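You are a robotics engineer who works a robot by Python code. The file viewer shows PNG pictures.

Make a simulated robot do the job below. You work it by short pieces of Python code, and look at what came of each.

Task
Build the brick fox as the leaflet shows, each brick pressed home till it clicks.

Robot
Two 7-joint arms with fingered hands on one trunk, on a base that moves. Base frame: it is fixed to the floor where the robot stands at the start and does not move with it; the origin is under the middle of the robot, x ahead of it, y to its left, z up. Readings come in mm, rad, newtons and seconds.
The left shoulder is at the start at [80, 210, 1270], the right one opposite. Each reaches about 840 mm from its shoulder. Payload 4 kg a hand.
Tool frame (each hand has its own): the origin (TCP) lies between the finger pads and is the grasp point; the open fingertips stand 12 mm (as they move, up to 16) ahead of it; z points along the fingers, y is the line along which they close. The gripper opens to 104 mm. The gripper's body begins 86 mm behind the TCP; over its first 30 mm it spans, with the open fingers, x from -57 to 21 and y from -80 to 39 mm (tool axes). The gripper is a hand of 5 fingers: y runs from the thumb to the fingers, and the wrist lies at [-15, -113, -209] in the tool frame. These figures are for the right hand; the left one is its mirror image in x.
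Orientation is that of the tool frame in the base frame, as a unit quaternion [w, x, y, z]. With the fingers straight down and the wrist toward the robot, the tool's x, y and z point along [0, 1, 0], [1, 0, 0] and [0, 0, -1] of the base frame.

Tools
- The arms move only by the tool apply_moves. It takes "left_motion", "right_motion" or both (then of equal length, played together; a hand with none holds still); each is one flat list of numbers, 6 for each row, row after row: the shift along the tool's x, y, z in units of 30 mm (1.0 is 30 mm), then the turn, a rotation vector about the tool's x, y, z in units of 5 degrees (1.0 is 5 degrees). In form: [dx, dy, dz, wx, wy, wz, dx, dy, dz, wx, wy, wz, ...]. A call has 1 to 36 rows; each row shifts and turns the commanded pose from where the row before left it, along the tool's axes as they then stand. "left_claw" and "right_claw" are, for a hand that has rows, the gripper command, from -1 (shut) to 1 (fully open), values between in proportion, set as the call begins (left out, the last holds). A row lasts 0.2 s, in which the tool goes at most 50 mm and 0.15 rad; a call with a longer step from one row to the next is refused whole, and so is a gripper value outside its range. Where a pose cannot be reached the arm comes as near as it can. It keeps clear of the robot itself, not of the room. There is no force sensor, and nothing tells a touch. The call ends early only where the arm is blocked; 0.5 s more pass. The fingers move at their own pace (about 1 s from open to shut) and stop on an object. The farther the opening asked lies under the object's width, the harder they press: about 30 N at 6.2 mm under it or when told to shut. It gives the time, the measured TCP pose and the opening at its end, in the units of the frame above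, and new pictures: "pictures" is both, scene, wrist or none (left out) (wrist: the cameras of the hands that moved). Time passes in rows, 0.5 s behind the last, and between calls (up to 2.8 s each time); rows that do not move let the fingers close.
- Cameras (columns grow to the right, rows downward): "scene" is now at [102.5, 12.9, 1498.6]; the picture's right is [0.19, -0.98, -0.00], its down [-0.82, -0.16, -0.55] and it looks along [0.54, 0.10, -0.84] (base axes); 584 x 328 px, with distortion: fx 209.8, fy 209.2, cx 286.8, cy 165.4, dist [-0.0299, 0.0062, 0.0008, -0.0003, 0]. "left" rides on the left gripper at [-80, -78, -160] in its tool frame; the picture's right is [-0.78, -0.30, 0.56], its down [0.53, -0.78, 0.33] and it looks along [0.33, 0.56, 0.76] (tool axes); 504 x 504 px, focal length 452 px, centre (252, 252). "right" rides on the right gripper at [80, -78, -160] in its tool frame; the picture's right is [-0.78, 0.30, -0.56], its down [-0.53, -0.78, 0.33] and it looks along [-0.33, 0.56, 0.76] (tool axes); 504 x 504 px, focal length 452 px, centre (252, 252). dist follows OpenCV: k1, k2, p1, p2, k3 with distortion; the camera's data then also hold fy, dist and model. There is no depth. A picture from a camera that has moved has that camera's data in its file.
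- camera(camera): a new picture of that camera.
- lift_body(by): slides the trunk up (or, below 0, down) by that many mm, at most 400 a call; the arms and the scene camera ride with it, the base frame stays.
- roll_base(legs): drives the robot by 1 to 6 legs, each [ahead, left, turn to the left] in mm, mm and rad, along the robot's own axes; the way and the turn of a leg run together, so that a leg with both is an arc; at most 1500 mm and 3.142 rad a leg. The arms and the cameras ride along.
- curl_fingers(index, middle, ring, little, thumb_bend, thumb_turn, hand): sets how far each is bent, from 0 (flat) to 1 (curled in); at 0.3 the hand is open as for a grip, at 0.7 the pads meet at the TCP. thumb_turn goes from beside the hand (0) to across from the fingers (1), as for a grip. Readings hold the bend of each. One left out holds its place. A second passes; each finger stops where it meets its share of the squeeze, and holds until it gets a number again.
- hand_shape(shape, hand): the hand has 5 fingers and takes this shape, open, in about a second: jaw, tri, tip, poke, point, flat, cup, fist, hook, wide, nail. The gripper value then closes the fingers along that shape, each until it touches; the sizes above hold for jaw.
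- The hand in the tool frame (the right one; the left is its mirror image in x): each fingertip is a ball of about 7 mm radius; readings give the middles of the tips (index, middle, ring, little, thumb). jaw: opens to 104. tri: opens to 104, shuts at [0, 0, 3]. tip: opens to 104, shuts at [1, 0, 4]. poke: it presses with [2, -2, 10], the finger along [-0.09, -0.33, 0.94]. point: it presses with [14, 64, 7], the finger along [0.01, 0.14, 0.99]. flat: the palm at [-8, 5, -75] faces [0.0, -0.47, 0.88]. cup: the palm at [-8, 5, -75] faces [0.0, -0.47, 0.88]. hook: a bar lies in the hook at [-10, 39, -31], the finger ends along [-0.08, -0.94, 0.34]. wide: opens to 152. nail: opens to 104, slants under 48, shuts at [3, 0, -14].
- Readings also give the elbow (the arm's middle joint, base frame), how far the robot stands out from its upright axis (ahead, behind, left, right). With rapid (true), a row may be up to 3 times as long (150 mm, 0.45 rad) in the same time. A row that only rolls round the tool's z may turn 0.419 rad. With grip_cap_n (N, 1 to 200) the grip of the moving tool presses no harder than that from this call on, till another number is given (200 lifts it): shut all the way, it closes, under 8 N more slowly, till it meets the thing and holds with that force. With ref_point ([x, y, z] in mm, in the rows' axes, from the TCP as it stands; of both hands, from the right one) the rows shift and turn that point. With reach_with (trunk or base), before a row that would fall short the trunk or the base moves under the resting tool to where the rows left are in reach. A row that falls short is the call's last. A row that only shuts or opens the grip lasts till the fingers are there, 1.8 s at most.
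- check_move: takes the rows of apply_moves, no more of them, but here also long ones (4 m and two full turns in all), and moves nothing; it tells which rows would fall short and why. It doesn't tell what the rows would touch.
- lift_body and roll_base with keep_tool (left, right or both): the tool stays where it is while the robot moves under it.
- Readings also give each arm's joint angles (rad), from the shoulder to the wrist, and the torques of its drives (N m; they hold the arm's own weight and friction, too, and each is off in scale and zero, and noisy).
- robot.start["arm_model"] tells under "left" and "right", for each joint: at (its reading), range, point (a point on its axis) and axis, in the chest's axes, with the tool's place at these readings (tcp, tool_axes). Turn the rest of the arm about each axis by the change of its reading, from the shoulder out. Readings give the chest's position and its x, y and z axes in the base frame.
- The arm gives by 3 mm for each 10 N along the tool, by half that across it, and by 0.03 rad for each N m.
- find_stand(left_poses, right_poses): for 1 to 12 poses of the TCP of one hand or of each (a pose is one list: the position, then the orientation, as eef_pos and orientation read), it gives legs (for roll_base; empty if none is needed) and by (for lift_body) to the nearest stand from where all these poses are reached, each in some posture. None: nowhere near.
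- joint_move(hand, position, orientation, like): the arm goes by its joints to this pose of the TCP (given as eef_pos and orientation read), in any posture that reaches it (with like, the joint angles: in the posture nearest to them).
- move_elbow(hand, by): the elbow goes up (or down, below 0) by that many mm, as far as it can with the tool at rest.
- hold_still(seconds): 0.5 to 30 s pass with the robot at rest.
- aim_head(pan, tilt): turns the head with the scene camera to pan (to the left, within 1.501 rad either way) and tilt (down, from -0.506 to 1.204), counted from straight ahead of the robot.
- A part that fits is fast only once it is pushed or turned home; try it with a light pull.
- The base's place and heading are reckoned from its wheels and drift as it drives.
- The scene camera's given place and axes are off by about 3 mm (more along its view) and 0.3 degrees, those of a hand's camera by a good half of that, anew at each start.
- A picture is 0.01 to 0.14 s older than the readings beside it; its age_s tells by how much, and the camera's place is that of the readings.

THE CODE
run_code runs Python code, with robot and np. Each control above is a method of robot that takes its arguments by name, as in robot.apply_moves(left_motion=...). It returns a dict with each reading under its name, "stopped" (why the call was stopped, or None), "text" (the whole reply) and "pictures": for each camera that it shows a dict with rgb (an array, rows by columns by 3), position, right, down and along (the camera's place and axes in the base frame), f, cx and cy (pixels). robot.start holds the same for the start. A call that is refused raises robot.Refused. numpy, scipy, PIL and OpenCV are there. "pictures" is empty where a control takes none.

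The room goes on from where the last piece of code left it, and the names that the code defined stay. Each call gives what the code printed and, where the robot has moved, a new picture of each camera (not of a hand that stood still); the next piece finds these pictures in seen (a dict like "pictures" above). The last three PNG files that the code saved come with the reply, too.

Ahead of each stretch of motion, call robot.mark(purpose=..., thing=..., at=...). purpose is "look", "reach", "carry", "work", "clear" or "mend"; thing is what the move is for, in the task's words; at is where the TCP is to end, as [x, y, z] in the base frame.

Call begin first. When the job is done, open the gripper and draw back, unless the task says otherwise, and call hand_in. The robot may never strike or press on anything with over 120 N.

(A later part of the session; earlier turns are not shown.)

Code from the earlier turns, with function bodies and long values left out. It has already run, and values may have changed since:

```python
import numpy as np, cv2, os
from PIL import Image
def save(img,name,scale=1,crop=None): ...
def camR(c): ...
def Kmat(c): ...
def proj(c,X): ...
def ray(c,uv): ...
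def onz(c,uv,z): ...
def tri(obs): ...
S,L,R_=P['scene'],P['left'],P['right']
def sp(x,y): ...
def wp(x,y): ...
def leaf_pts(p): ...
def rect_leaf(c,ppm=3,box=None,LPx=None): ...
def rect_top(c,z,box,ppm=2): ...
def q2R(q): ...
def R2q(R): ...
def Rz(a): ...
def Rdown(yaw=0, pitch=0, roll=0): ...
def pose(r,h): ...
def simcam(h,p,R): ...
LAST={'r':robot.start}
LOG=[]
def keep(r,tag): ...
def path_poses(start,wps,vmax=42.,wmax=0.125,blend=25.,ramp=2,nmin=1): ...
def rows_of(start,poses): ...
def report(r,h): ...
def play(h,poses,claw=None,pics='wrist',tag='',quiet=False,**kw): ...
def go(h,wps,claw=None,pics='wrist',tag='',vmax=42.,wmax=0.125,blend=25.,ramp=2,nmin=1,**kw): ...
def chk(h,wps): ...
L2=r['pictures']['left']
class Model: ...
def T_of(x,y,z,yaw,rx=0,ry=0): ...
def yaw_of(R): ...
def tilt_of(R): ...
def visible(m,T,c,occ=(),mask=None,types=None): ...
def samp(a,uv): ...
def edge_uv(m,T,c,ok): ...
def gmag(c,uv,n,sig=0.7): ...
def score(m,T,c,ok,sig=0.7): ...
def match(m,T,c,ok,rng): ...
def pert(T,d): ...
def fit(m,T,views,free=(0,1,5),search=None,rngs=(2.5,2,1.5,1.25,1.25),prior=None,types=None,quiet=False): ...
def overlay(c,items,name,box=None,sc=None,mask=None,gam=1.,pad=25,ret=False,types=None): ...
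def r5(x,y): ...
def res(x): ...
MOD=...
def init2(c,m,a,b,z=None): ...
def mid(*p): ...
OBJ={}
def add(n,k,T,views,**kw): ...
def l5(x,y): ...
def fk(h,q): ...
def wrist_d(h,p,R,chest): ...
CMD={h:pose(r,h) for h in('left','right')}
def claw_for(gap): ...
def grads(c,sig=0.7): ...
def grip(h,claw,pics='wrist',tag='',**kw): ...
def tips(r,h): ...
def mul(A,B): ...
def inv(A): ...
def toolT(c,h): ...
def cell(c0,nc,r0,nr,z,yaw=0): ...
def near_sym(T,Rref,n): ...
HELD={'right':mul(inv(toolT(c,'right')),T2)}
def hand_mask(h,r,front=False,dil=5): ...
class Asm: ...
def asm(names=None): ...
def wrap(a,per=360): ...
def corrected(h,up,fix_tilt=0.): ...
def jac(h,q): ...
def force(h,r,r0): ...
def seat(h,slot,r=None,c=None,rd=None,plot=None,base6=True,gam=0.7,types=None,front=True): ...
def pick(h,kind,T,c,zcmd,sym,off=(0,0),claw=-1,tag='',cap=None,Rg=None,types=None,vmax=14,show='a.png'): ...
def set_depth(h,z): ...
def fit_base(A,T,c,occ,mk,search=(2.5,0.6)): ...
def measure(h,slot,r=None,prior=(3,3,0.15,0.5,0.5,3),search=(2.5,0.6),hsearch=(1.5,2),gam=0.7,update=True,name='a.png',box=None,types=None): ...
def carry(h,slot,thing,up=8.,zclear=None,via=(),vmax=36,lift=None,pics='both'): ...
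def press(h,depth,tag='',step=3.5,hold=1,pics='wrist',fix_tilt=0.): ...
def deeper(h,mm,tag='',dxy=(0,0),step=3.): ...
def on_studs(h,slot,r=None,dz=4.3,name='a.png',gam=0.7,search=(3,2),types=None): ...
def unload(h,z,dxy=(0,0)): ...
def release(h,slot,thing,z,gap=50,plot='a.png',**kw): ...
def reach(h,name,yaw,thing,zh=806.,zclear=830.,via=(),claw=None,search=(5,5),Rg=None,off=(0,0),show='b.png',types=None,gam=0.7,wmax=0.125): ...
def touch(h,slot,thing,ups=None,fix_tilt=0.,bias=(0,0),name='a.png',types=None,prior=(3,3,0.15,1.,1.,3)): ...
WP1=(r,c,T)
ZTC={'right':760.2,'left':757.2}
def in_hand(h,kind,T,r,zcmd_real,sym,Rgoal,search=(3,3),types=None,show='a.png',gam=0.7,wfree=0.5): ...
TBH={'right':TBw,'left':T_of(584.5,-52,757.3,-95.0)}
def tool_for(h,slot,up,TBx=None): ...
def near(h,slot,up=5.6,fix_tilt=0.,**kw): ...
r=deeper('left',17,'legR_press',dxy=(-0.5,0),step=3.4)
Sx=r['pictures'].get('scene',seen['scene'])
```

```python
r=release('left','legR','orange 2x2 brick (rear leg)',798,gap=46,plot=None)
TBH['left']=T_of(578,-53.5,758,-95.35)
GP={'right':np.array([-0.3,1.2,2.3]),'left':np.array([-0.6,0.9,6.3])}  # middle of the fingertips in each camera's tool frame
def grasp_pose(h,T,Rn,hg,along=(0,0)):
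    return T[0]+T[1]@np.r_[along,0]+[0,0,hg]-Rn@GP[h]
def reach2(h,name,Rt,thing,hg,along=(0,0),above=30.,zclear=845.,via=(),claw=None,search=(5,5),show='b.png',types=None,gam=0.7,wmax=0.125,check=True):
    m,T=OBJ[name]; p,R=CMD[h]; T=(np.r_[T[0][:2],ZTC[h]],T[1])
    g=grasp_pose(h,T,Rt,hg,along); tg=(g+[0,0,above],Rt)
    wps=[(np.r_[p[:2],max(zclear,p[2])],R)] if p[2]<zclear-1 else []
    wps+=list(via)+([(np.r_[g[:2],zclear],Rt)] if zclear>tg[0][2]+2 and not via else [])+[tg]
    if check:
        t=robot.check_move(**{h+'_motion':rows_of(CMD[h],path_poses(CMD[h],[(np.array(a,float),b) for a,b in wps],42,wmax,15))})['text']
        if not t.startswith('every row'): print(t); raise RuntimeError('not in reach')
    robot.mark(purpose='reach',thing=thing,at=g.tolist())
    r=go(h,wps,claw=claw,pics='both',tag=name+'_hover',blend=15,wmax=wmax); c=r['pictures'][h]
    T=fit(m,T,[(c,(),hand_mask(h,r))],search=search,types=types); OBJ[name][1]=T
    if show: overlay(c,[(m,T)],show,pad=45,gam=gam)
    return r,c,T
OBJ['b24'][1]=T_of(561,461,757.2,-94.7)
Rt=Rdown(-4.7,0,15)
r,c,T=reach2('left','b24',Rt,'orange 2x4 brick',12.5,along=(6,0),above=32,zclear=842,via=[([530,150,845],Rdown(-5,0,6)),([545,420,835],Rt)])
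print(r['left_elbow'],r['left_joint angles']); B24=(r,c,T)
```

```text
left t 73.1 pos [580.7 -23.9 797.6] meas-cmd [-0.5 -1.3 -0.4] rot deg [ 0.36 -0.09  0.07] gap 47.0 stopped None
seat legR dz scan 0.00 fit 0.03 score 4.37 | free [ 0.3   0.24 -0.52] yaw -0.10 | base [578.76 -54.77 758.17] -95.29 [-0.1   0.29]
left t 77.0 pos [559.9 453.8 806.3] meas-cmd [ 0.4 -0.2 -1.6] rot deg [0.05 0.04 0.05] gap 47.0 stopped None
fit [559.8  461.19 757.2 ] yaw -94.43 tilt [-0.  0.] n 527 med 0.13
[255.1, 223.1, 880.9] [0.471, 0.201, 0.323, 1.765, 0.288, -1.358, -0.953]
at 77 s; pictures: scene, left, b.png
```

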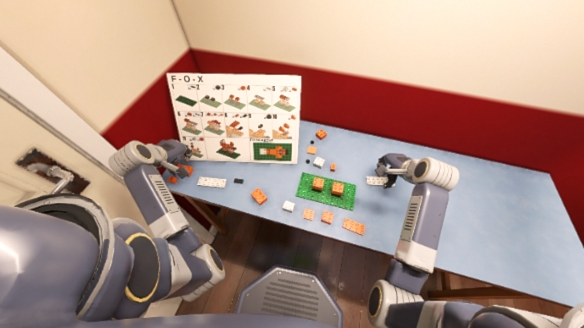

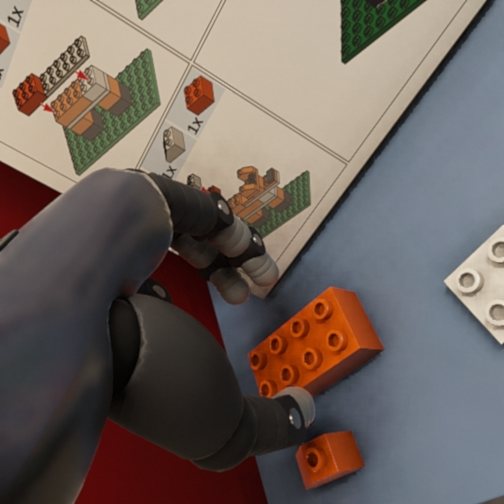

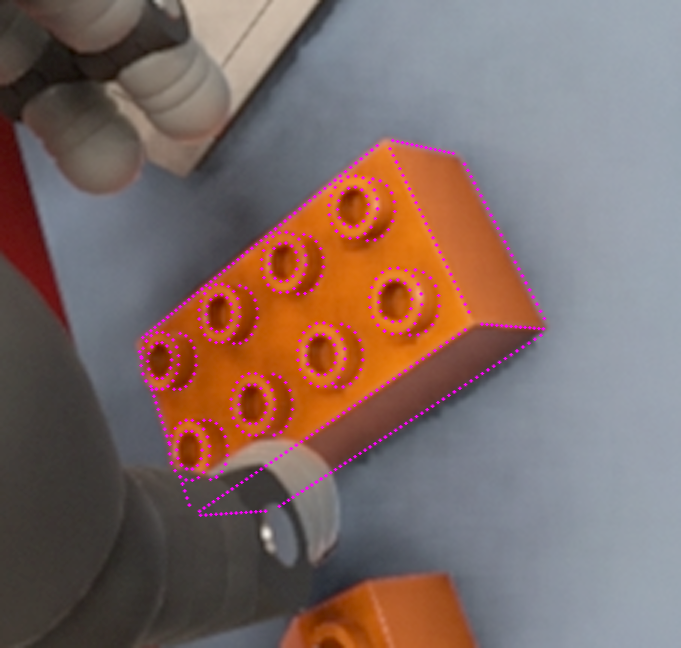

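```python
def descend(h,T,c,rd,Rbase,hg,along=(0,0),sym=90,dz=0.,vmax=14,pics=None,tag='',claw=None,zcmd=None):
    """go down on the piece; Rbase: tool attitude at hover, which is turned about z to square with the piece"""
    Tt=toolT(c,h); p,R=CMD[h]
    hy=np.degrees(np.arctan2(Tt[1][1,1],Tt[1][0,1])); dy=wrap(yaw_of(T[1])-hy,sym) if sym else 0.; dR=Rz(dy)
    new=grasp_pose(h,T,dR@Tt[1],hg,along); cur=(2*Tt[0]+np.array(rd[h+'_eef_pos']))/3
    tg=p+new-np.r_[Tt[0][:2],cur[2]]+[0,0,dz]
    if zcmd is not None: tg[2]=zcmd
    print('to',np.round(tg,1),'turn %.2f'%dy)
    return go(h,[(np.r_[tg[:2],max(tg[2],p[2]-9)],dR@R),(tg,dR@R)],pics=pics,vmax=vmax,ramp=1,blend=4,tag=tag,claw=claw)
cs=robot.camera(camera='right')['pictures']['right']; rr=LAST['r']
T=fit(MOD['p26'],WP1[2],[(cs,(),hand_mask('right',rr))],search=(2,1))
robot.mark(purpose='reach',thing='white 2x6 plate',at=[T[0][0],T[0][1],770])
r=descend('right',T,cs,rr,None,7,pics='wrist',tag='wp1_down',vmax=10,zcmd=769.3); print('F',force('right',r,rr)); tips(r,'right')
c=r['pictures']['right']; print(toolT(c,'right')[0])
fit(MOD['p26'],T,[(c,(),hand_mask('right',r))],search=(2,1),free=(0,1,2,5))
save(c['rgb'],'a.png',5,(120,220,340,450))
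cl=B24[1]; save(cl['rgb'],'b.png',8,(280,415,380,500))
```

```text
fit [ 654.11 -236.89  760.2 ] yaw -82.39 tilt [-0.  0.] n 684 med 0.20
to [ 654.6 -238.4  769.3] turn 0.42
right t 78.1 pos [ 652.8 -239.1  771.4] meas-cmd [-1.8 -0.7  2.1] rot deg [0.   0.   0.04] gap 50.3 stopped None
F [-2.1 -0.2 -0.8]
tips [[9.0, 31.8, 4.3], [-8.7, 32.4, 4.2], [-25.3, -6.4, -55.0], [-36.3, -8.2, -61.6], [0.3, -33.2, 3.2]] bend [0.51, 0.51, 0.95, 0.96, 0.5, 1.0]
[ 654.16150525 -237.31399556  772.22325107]
fit [ 653.43 -235.27  760.77] yaw -82.53 tilt [-0.  0.] n 644 med 0.14
at 78 s; pictures: scene, right, a.png, b.png
```

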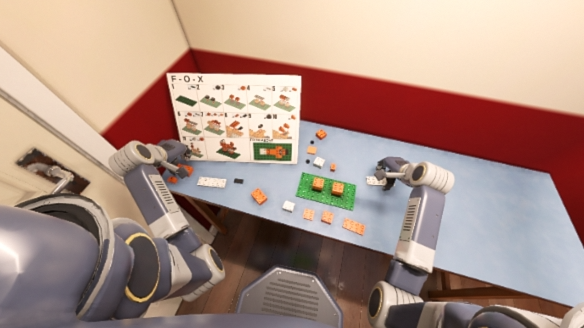

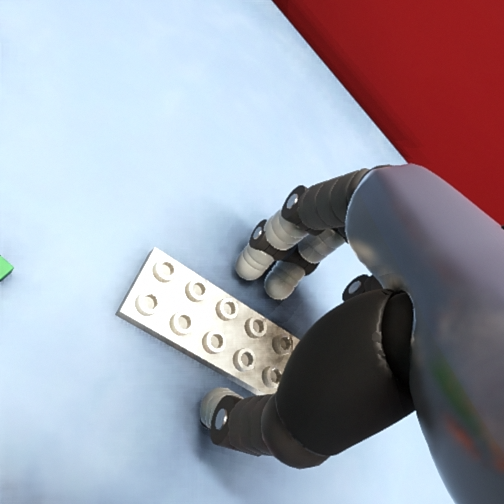

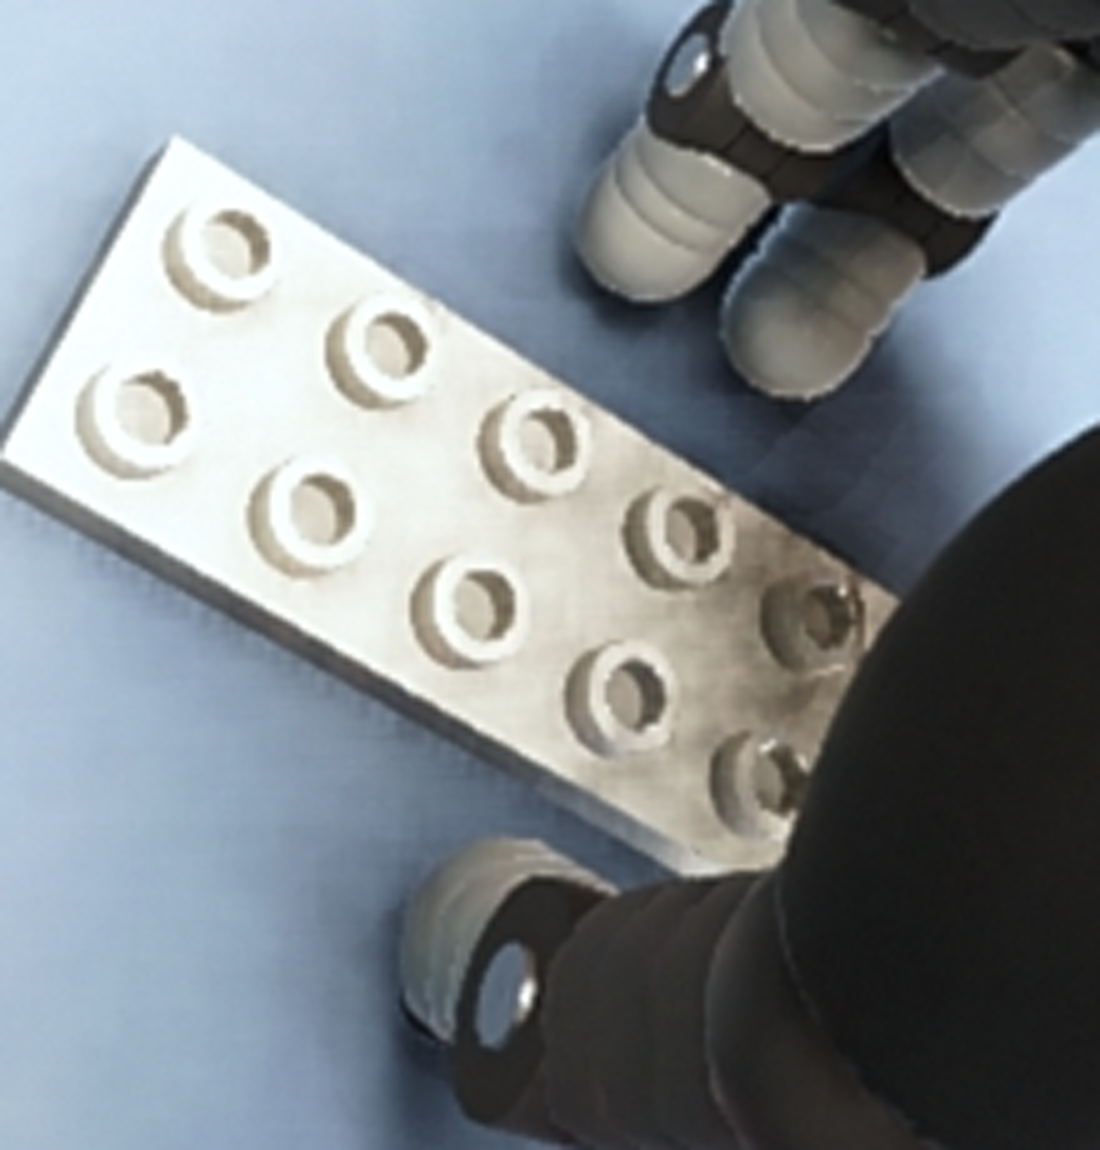

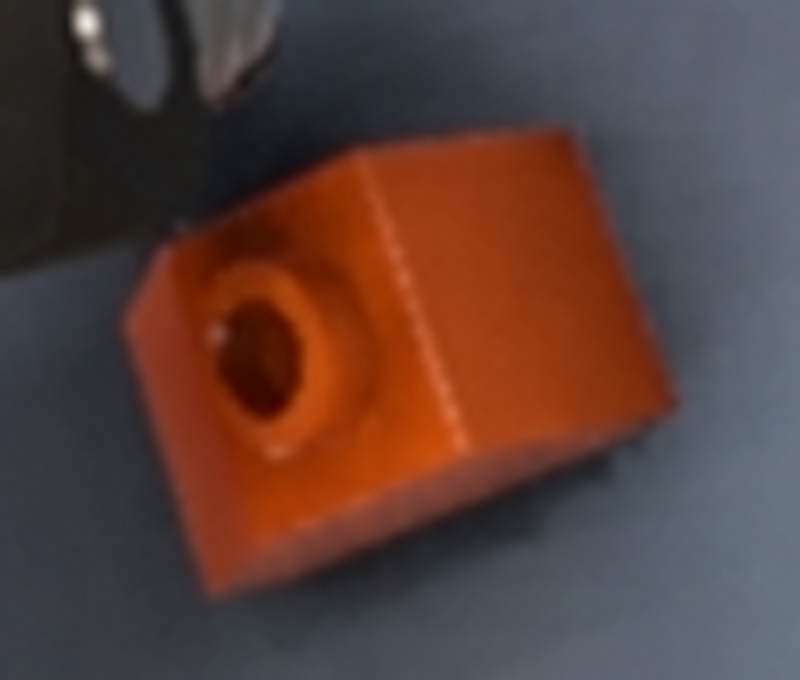

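```python
p,R=CMD['right']; r0=r
r=play('right',[(p-[0,0,1.3],R),(p-[0,0,1.3],R)],claw=-1,tag='wp1_grip'); tips(r,'right'); print('F',force('right',r,rr))
T2=in_hand('right','p26',T,r,771.3,2,Rz(-85),show='a.png',wfree=0.7)
c=r['pictures']['right']; fit(MOD['p26'],T2,[(c,(),hand_mask('right',r,True))],free=range(6))
```

```text
right t 78.9 pos [ 652.4 -239.   771.3] meas-cmd [-2.2 -0.6  3.3] rot deg [-0.17  0.15  0.04] gap 39.8 stopped None
tips [[9.4, 22.7, 3.8], [-9.3, 23.1, 3.8], [-25.3, -6.4, -55.0], [-36.3, -8.2, -61.6], [-0.1, -31.0, 2.6]] bend [0.58, 0.58, 0.95, 0.96, 0.53, 1.0]
F [ 2.5  0.2 -5.4]
fit [ 653.97 -235.5   760.03] yaw -82.48 tilt [-0.  0.] n 632 med 0.17
fit [ 654.13 -235.58  759.72] yaw -82.48 tilt [-0.  0.] n 632 med 0.17
in hand [ 2.04 -0.11 11.2 ] depth by height 10.99 by size 11.30 finger mid y -4.15
fit [ 654.28 -235.69  759.54] yaw -82.60 tilt [-0.27 -0.48] n 632 med 0.15
at 79 s; pictures: scene, right, a.png
```

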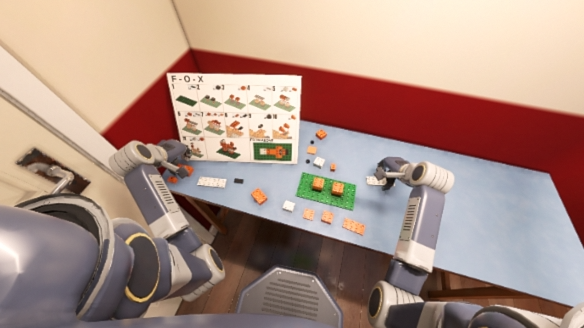

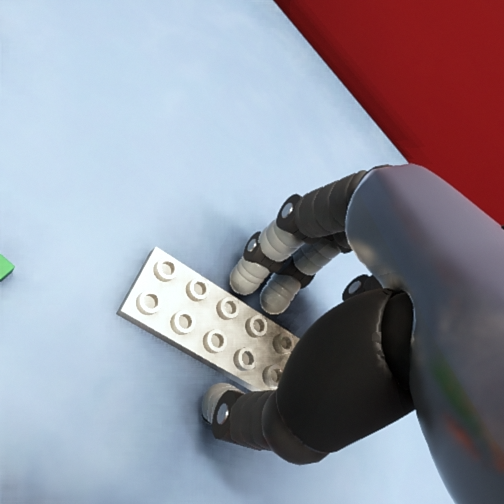

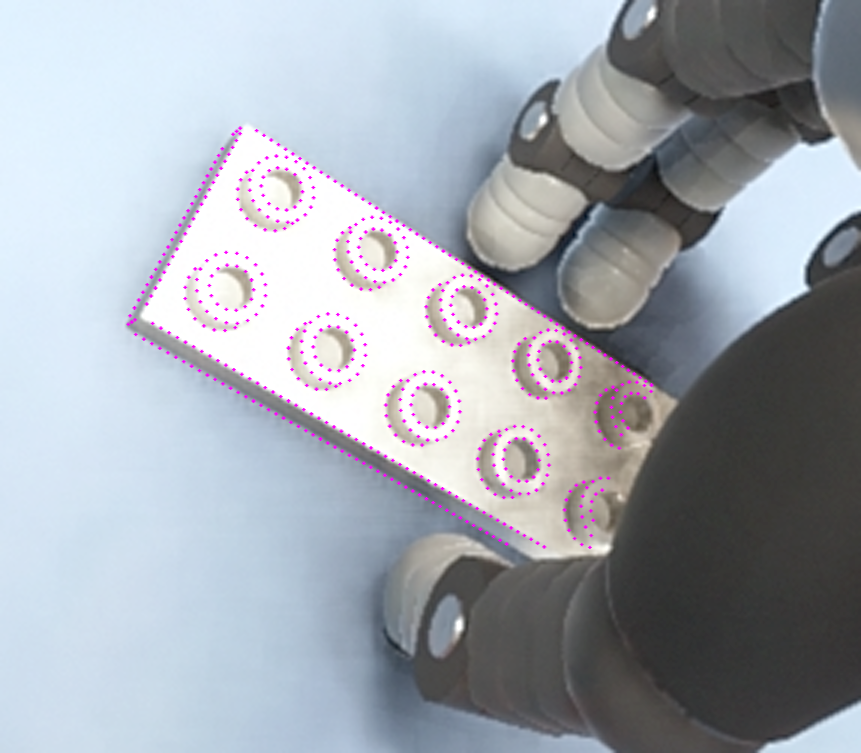

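```python
r=grip('right',-1,tag='wp1_grip2'); tips(r,'right'); print('F',force('right',r,rr))
T2=in_hand('right','p26',T,r,771.3,2,Rz(-85),show='a.png',wfree=0.7)
c=r['pictures']['right']; fit(MOD['p26'],T2,[(c,(),hand_mask('right',r,True))],free=range(6))
```

```text
right t 79.6 pos [ 652.6 -239.1  773. ] meas-cmd [-2.  -0.7  5. ] rot deg [-0.08 -0.09  0.04] gap 30.8 stopped None
tips [[8.4, 16.1, 3.9], [-8.7, 15.1, 3.6], [-25.3, -6.4, -55.0], [-36.3, -8.2, -61.6], [0.2, -32.7, 2.3]] bend [0.63, 0.64, 0.95, 0.96, 0.55, 1.0]
F [-3.2  0.3 -3.3]
fit [ 649.48 -235.32  760.89] yaw -83.76 tilt [-0.  0.] n 607 med 0.24
fit [ 649.02 -235.09  761.85] yaw -83.86 tilt [-0.  0.] n 606 med 0.19
in hand [ 2.43 -5.28 11.44] depth by height 12.13 by size 11.17 finger mid y -8.30
fit [ 649.23 -235.19  761.61] yaw -83.91 tilt [-0.24 -0.81] n 606 med 0.20
at 80 s; pictures: scene, right, a.png
```

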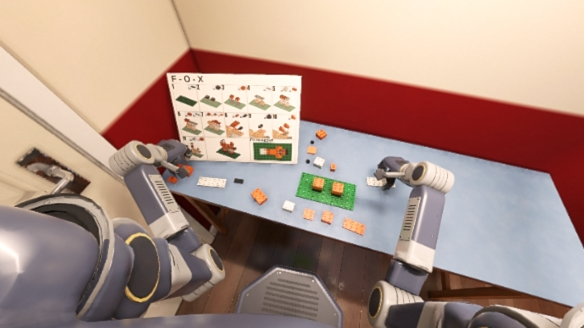

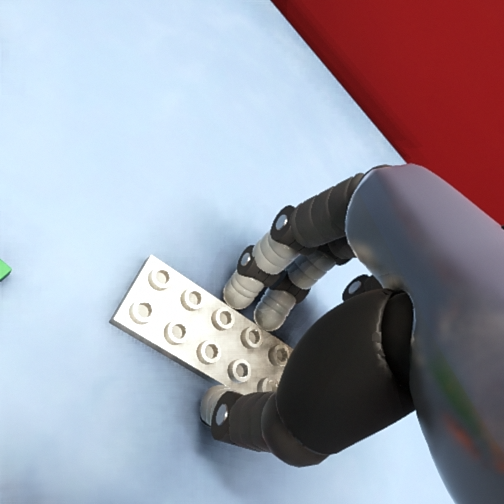

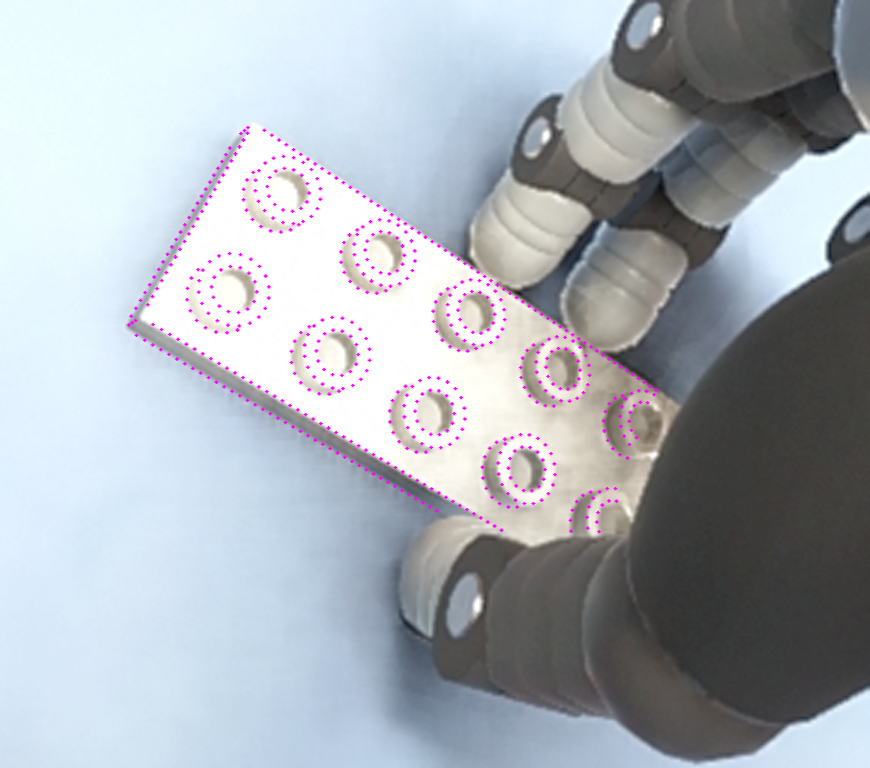

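```python
p,R=CMD['right']
r=play('right',[(p+[0,0,3.0],R)]*4,tag='wp1_grip3'); tips(r,'right'); print('F',force('right',r,rr))
T2=in_hand('right','p26',T2,r,771.3,2,Rz(-85),show='a.png',wfree=0.7,search=(5,3))
c=r['pictures']['right']; fit(MOD['p26'],T2,[(c,(),hand_mask('right',r,True))],free=range(6))
```

```text
right t 80.6 pos [ 653.8 -239.1  774. ] meas-cmd [-0.8 -0.7  3. ] rot deg [-0.08 -0.09  0.04] gap 18.4 stopped None
tips [[9.8, 8.9, 3.9], [-7.7, 9.1, 3.4], [-25.1, -7.2, -57.7], [-37.0, -7.3, -63.3], [0.2, -28.6, 3.0]] bend [0.68, 0.69, 0.96, 0.98, 0.55, 1.0]
F [ 1.   0.3 -4. ]
fit [ 644.87 -236.33  761.7 ] yaw -83.70 tilt [-0.  0.] n 558 med 0.21
fit [ 645.21 -236.51  760.96] yaw -83.69 tilt [-0.  0.] n 562 med 0.19
in hand [ 2.72 -8.89 13.47] depth by height 13.00 by size 13.74 finger mid y -9.85
fit [ 645.49 -236.65  760.61] yaw -83.79 tilt [-0.28 -0.97] n 560 med 0.16
at 81 s; pictures: scene, right, a.png
```

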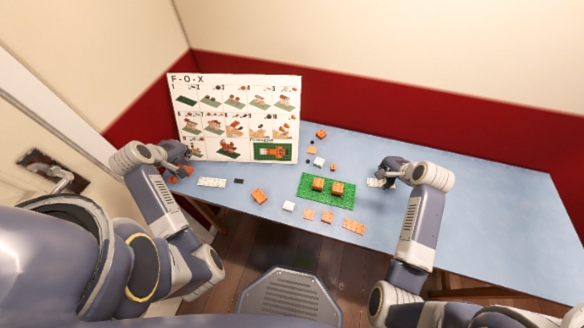

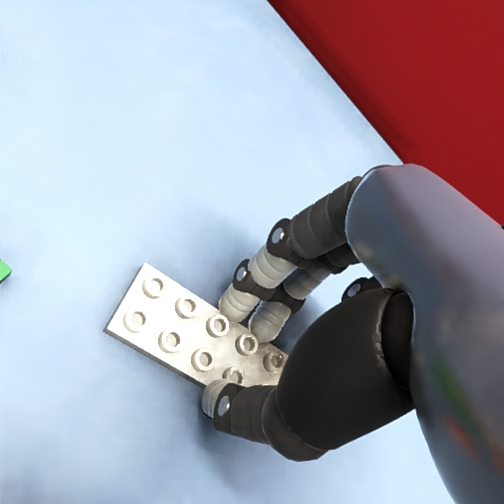

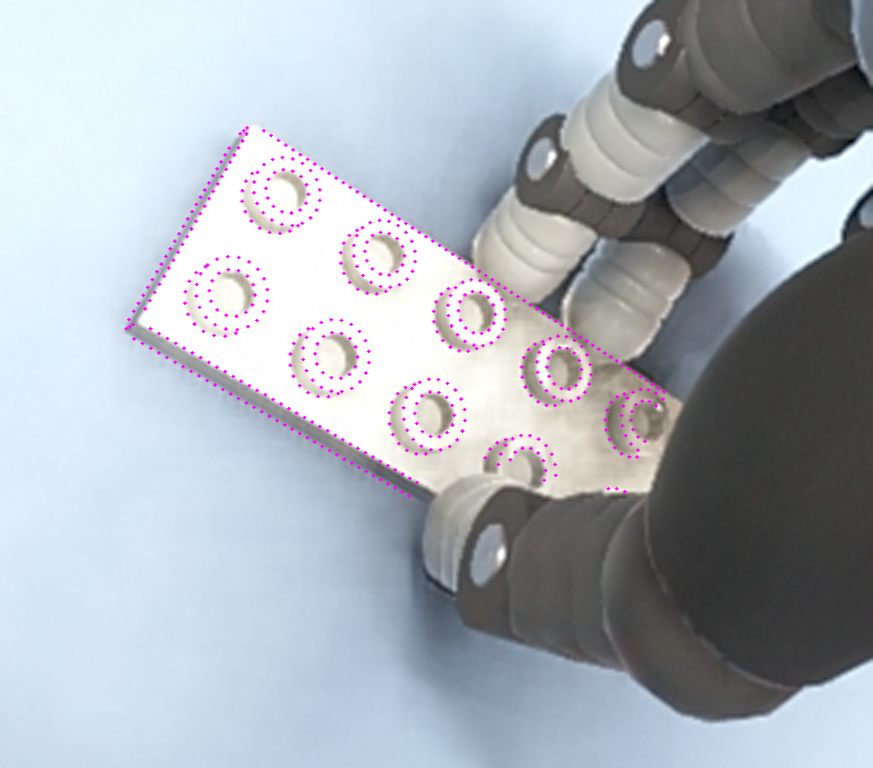

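```python
robot.mark(purpose='mend',thing='white 2x6 plate',at=[644,-237,771.5])
p,R=CMD['right']
r=grip('right',claw_for(41),pics=None,tag='wp1_reopen')
tg=p+R@np.array([2.5,-9.7,0]); tg[2]=770.3
r=play('right',[(np.r_[(p[:2]+tg[:2])/2,772.],R),(np.r_[tg[:2],771.],R),(tg,R)],tag='wp1_down2'); tips(r,'right'); print('F',force('right',r,rr))
def rel(h,kind,T,r,search=(4,2),free=(0,1,2,5),front=False,show='a.png',types=None,gam=0.7):
    c=r['pictures'][h]; mk=hand_mask(h,r,front); T=fit(MOD[kind],T,[(c,(),mk)],search=search,free=free,types=types)
    X=mul(inv(toolT(c,h)),T); print('in tool',np.round(X[0],2))
    if show: overlay(c,[(MOD[kind],T)],show,pad=40,mask=mk,gam=gam)
    return T
T2=rel('right','p26',T2,r)
```

```text
right t 82.2 pos [ 652.8 -238.5  773.1] meas-cmd [-1.8 -0.1  2.1] rot deg [0.   0.   0.04] gap 42.5 stopped None
right t 83.1 pos [ 643.8 -238.2  771.9] meas-cmd [-0.8 -0.9  1.6] rot deg [-0.16 -0.01  0.04] gap 42.7 stopped None
tips [[8.2, 27.7, 4.1], [-8.3, 27.4, 4.7], [-25.5, -7.0, -56.2], [-35.0, -8.6, -61.6], [0.2, -28.6, 3.0]] bend [0.54, 0.54, 0.95, 0.96, 0.53, 1.0]
F [ 0.6  0.9 -2.4]
fit [ 649.2  -235.76  761.47] yaw -82.03 tilt [-0.  0.] n 623 med 0.18
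in tool [ 0.39  5.07 11.51]
at 83 s; pictures: scene, right, a.png
```

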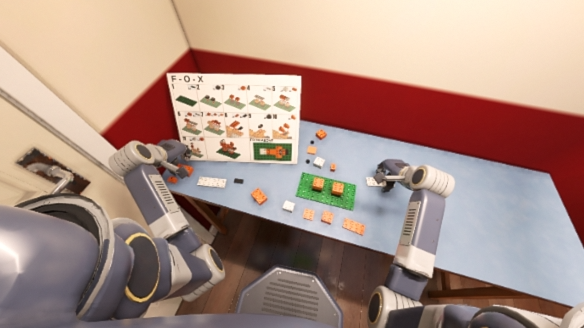

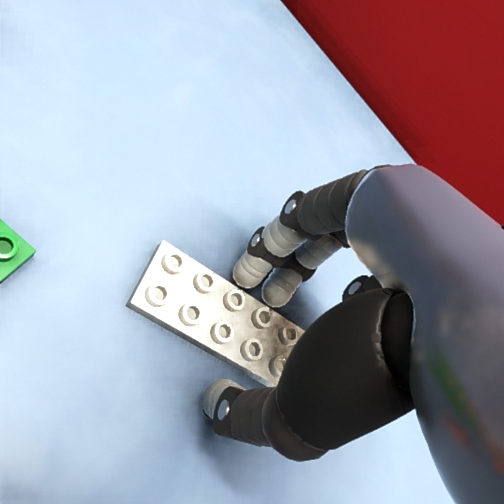

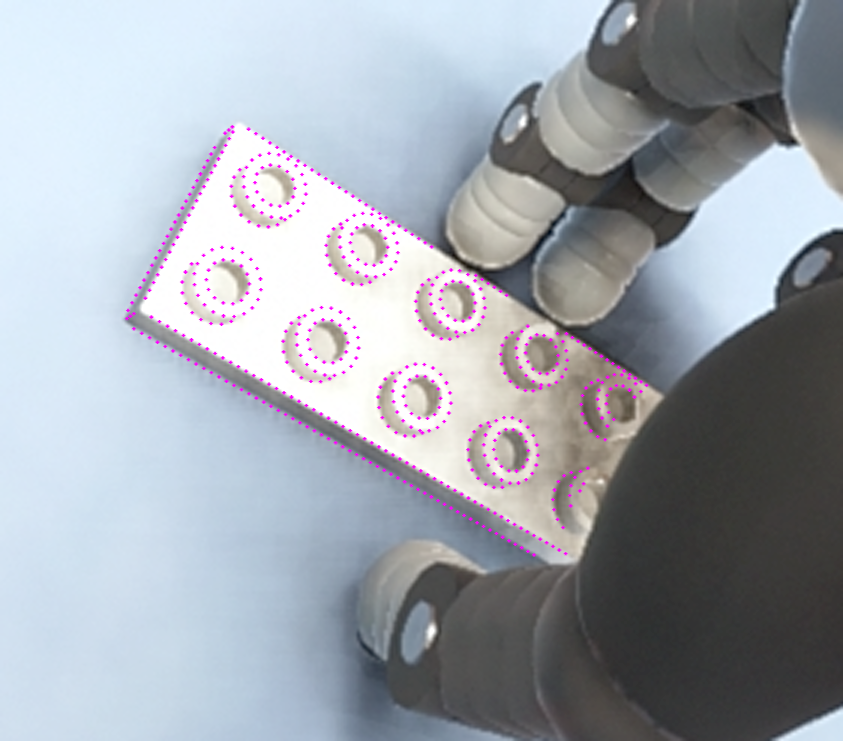

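```python
r=grip('right',-1,tag='wp1_grip4',grip_cap_n=12); tips(r,'right'); print('F',force('right',r,rr))
T3=rel('right','p26',T2,r,front=True,search=(6,3))
fit(MOD['p26'],T3,[(r['pictures']['right'],(),hand_mask('right',r,True))],free=range(6))
```

```text
right t 83.8 pos [ 643.5 -237.9  772.2] meas-cmd [-1.1 -0.6  1.9] rot deg [-0.09  0.08  0.04] gap 30.1 stopped None
tips [[9.3, 19.8, 3.7], [-9.4, 19.9, 4.7], [-25.5, -7.0, -56.2], [-35.0, -8.6, -61.6], [-0.5, -26.4, 2.9]] bend [0.6, 0.6, 0.95, 0.96, 0.58, 1.0]
F [ 0.9  0.3 -2.9]
fit [ 643.78 -237.33  761.48] yaw -81.36 tilt [-0.  0.] n 584 med 0.16
in tool [-0.1  -0.43 11.82]
fit [ 643.96 -237.44  761.26] yaw -81.46 tilt [-0.24 -0.54] n 584 med 0.15
at 84 s; pictures: scene, right, a.png
```

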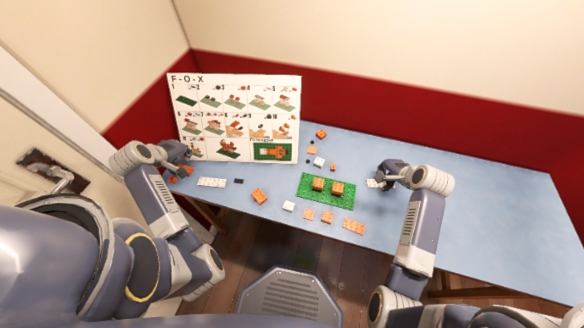

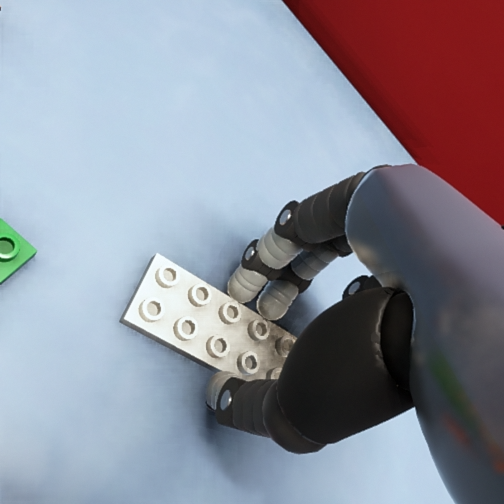

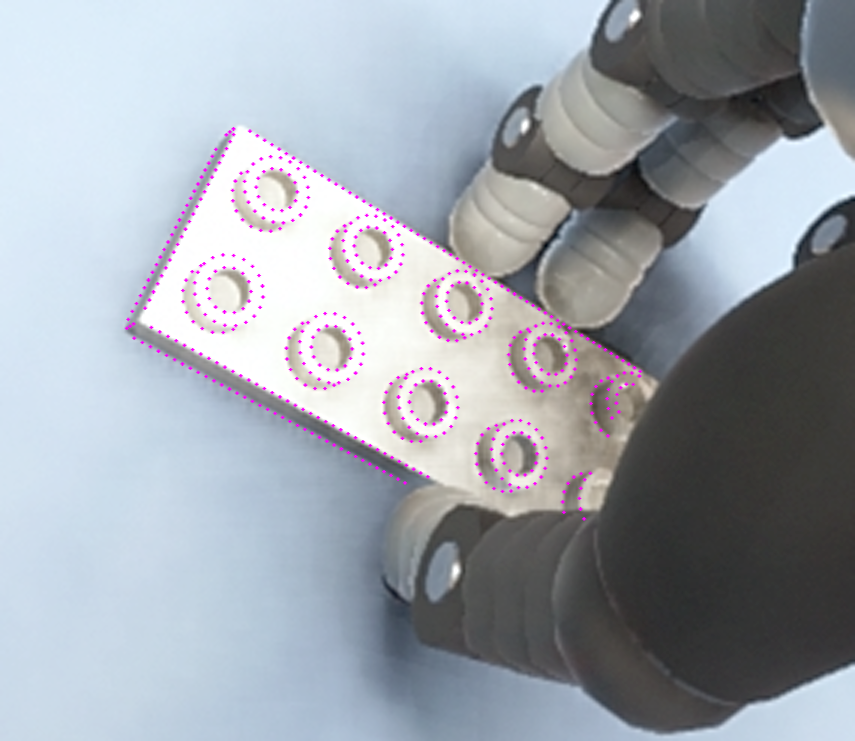

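```python
HELD['right']=mul(inv(toolT(r['pictures']['right'],'right')),T3)
p,R=CMD['right']
robot.mark(purpose='carry',thing='white 2x6 plate',at=tool_for('right','belly',0)[0].tolist())
r=play('right',[(p+[0,0,z],R) for z in(0.01,0.02,0.03,3,10,18)],tag='wp1_lift'); tips(r,'right')
T4=rel('right','p26',mul(toolT(r['pictures']['right'],'right'),HELD['right']),r,front=True,search=(3,2),free=range(6))
```

```text
right t 85.5 pos [ 642.3 -237.7  789.3] meas-cmd [-2.3 -0.4  1. ] rot deg [0.   0.   0.04] gap 12.0 stopped None
tips [[8.6, 12.9, 3.6], [-9.2, 12.9, 3.9], [-25.5, -7.0, -56.2], [-36.6, -9.2, -63.7], [0.0, -15.0, 3.3]] bend [0.65, 0.66, 0.96, 0.97, 0.65, 1.0]
fit [ 638.39 -235.89  777.79] yaw -79.97 tilt [-4.13  6.66] n 513 med 0.15
in tool [ 1.38 -4.65 12.09]
at 86 s; pictures: scene, right, a.png
```

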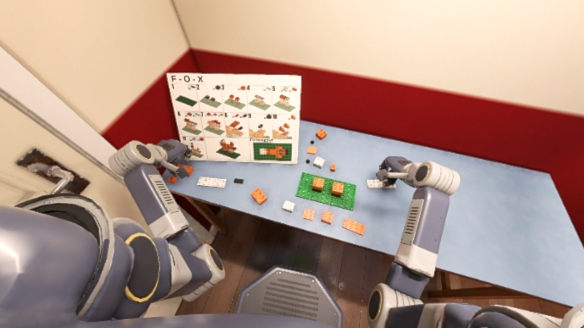

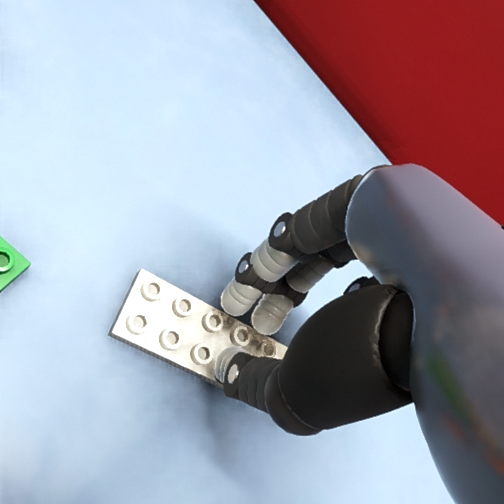

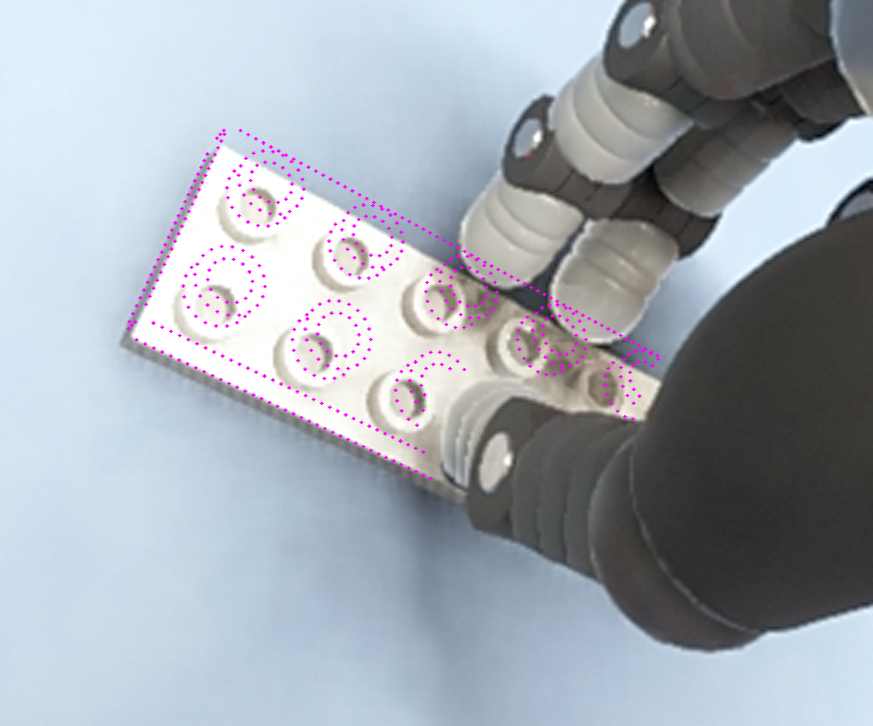

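```python
T4=rel('right','p26',T3,r,front=False,search=(6,3),show=None)
robot.mark(purpose='mend',thing='white 2x6 plate',at=[T4[0][0],T4[0][1],770])
r=robot.hand_shape(shape='nail',hand='right'); keep(r,'nail'); tips(r,'right')
p,R=CMD['right']; Tt=toolT(LOG[-1]['c'] if LOG[-1]['cam']=='right' else [e for e in LOG if e['cam']=='right'][-1]['c'],'right')
tg=p+np.r_[(T4[0]-Tt[1]@np.array([1.5,1.2,0])-Tt[0])[:2],-5]
r=play('right',[((p+tg)/2,Rz(0.4)@R),(tg,Rz(0.8)@R),(tg,Rz(0.8)@R),(tg,Rz(0.8)@R)],claw=claw_for(42),tag='nail_open'); tips(r,'right')
T4=rel('right','p26',T4,r,search=(3,2),show='b.png')
save(r['pictures']['right']['rgb'],'a.png',5,(150,190,370,460))
```

```text
fit [ 642.89 -237.83  761.36] yaw -78.96 tilt [-0.  0.] n 542 med 0.15
in tool [-1.14 -0.47 28.53]
tips [[1.1, 54.9, 2.6], [-8.6, -3.9, -45.1], [-25.3, -6.9, -55.2], [-35.5, -9.5, -62.6], [-0.4, -58.3, 1.7]] bend [0.32, 0.92, 0.95, 0.96, 0.19, 0.99]
right t 87.7 pos [ 640.7 -239.8  784. ] meas-cmd [-2.6  0.3  0.7] rot deg [-0.17  0.15 -0.27] gap 46.1 stopped None
tips [[1.3, 27.1, -13.3], [-9.2, -4.5, -47.5], [-25.2, -6.9, -54.9], [-35.5, -9.5, -62.6], [0.8, -30.2, -13.7]] bend [0.63, 0.93, 0.95, 0.96, 0.39, 1.0]
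fit [ 641.43 -237.66  760.15] yaw -79.01 tilt [-0.  0.] n 650 med 0.17
in tool [ 1.64  0.62 23.82]
at 88 s; pictures: scene, right, b.png, a.png
```

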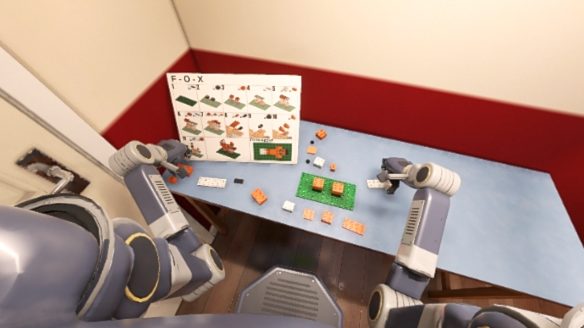

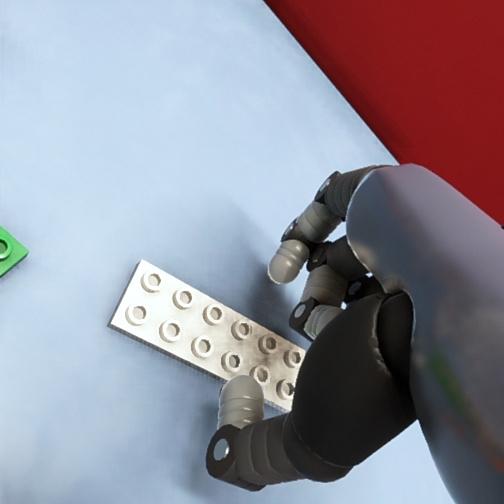

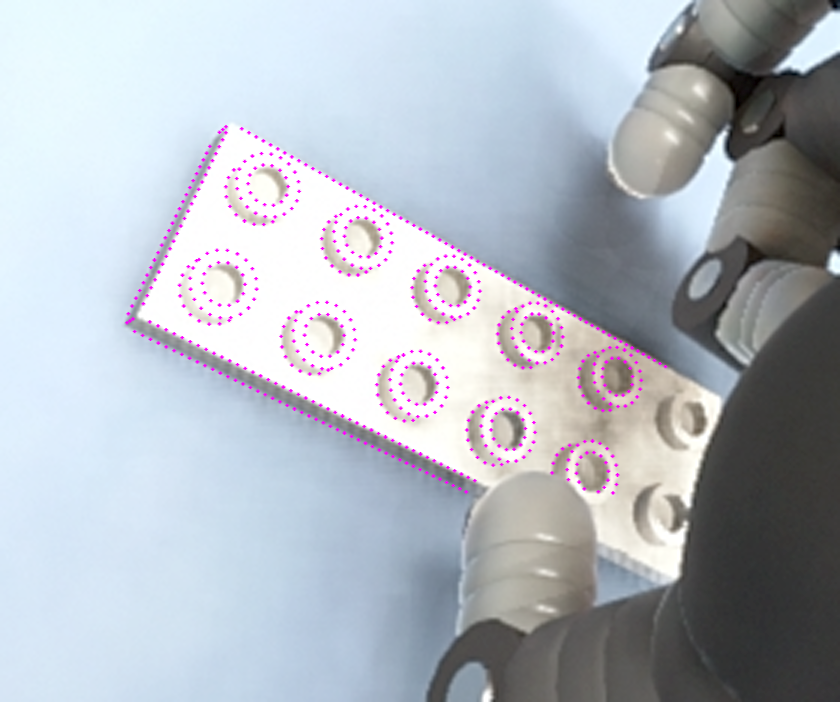

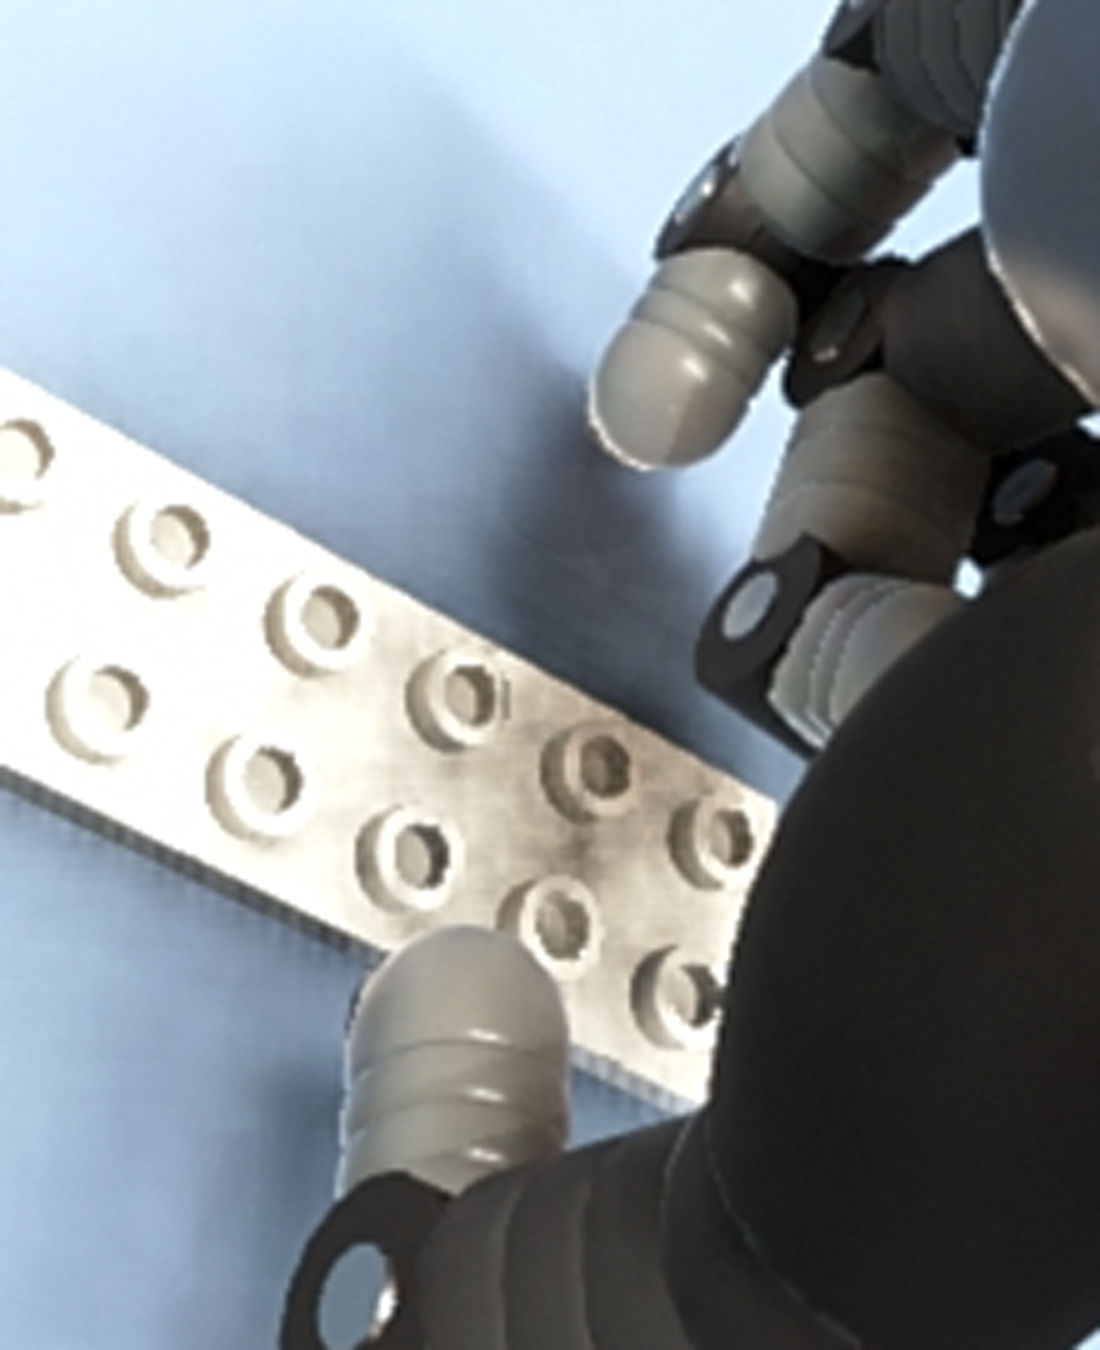

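```python
p,R=CMD['right']; r0=r
r=play('right',[(np.r_[p[:2],z],R) for z in(777,768,761,757,754.5)],tag='nail_down'); tips(r,'right'); print('F',force('right',r,r0))
T4=rel('right','p26',T4,r,search=(3,2),show='b.png')
save(r['pictures']['right']['rgb'],'a.png',5,(150,190,370,460))
```

```text
right t 89.2 pos [ 642.4 -240.2  755.9] meas-cmd [-0.9 -0.1  1.4] rot deg [-0.16 -0.01 -0.27] gap 42.2 stopped None
tips [[1.3, 27.1, -13.3], [-9.2, -4.5, -47.5], [-24.8, -6.7, -54.5], [-36.4, -7.9, -60.9], [1.1, -29.1, -15.2]] bend [0.63, 0.93, 0.95, 0.96, 0.42, 1.0]
F [-0.5  0.2 -0.4]
fit [ 643.81 -237.59  760.58] yaw -78.83 tilt [-0.  0.] n 568 med 0.16
in tool [ 1.65 -0.25 -4.38]
at 89 s; pictures: scene, right, b.png, a.png
```

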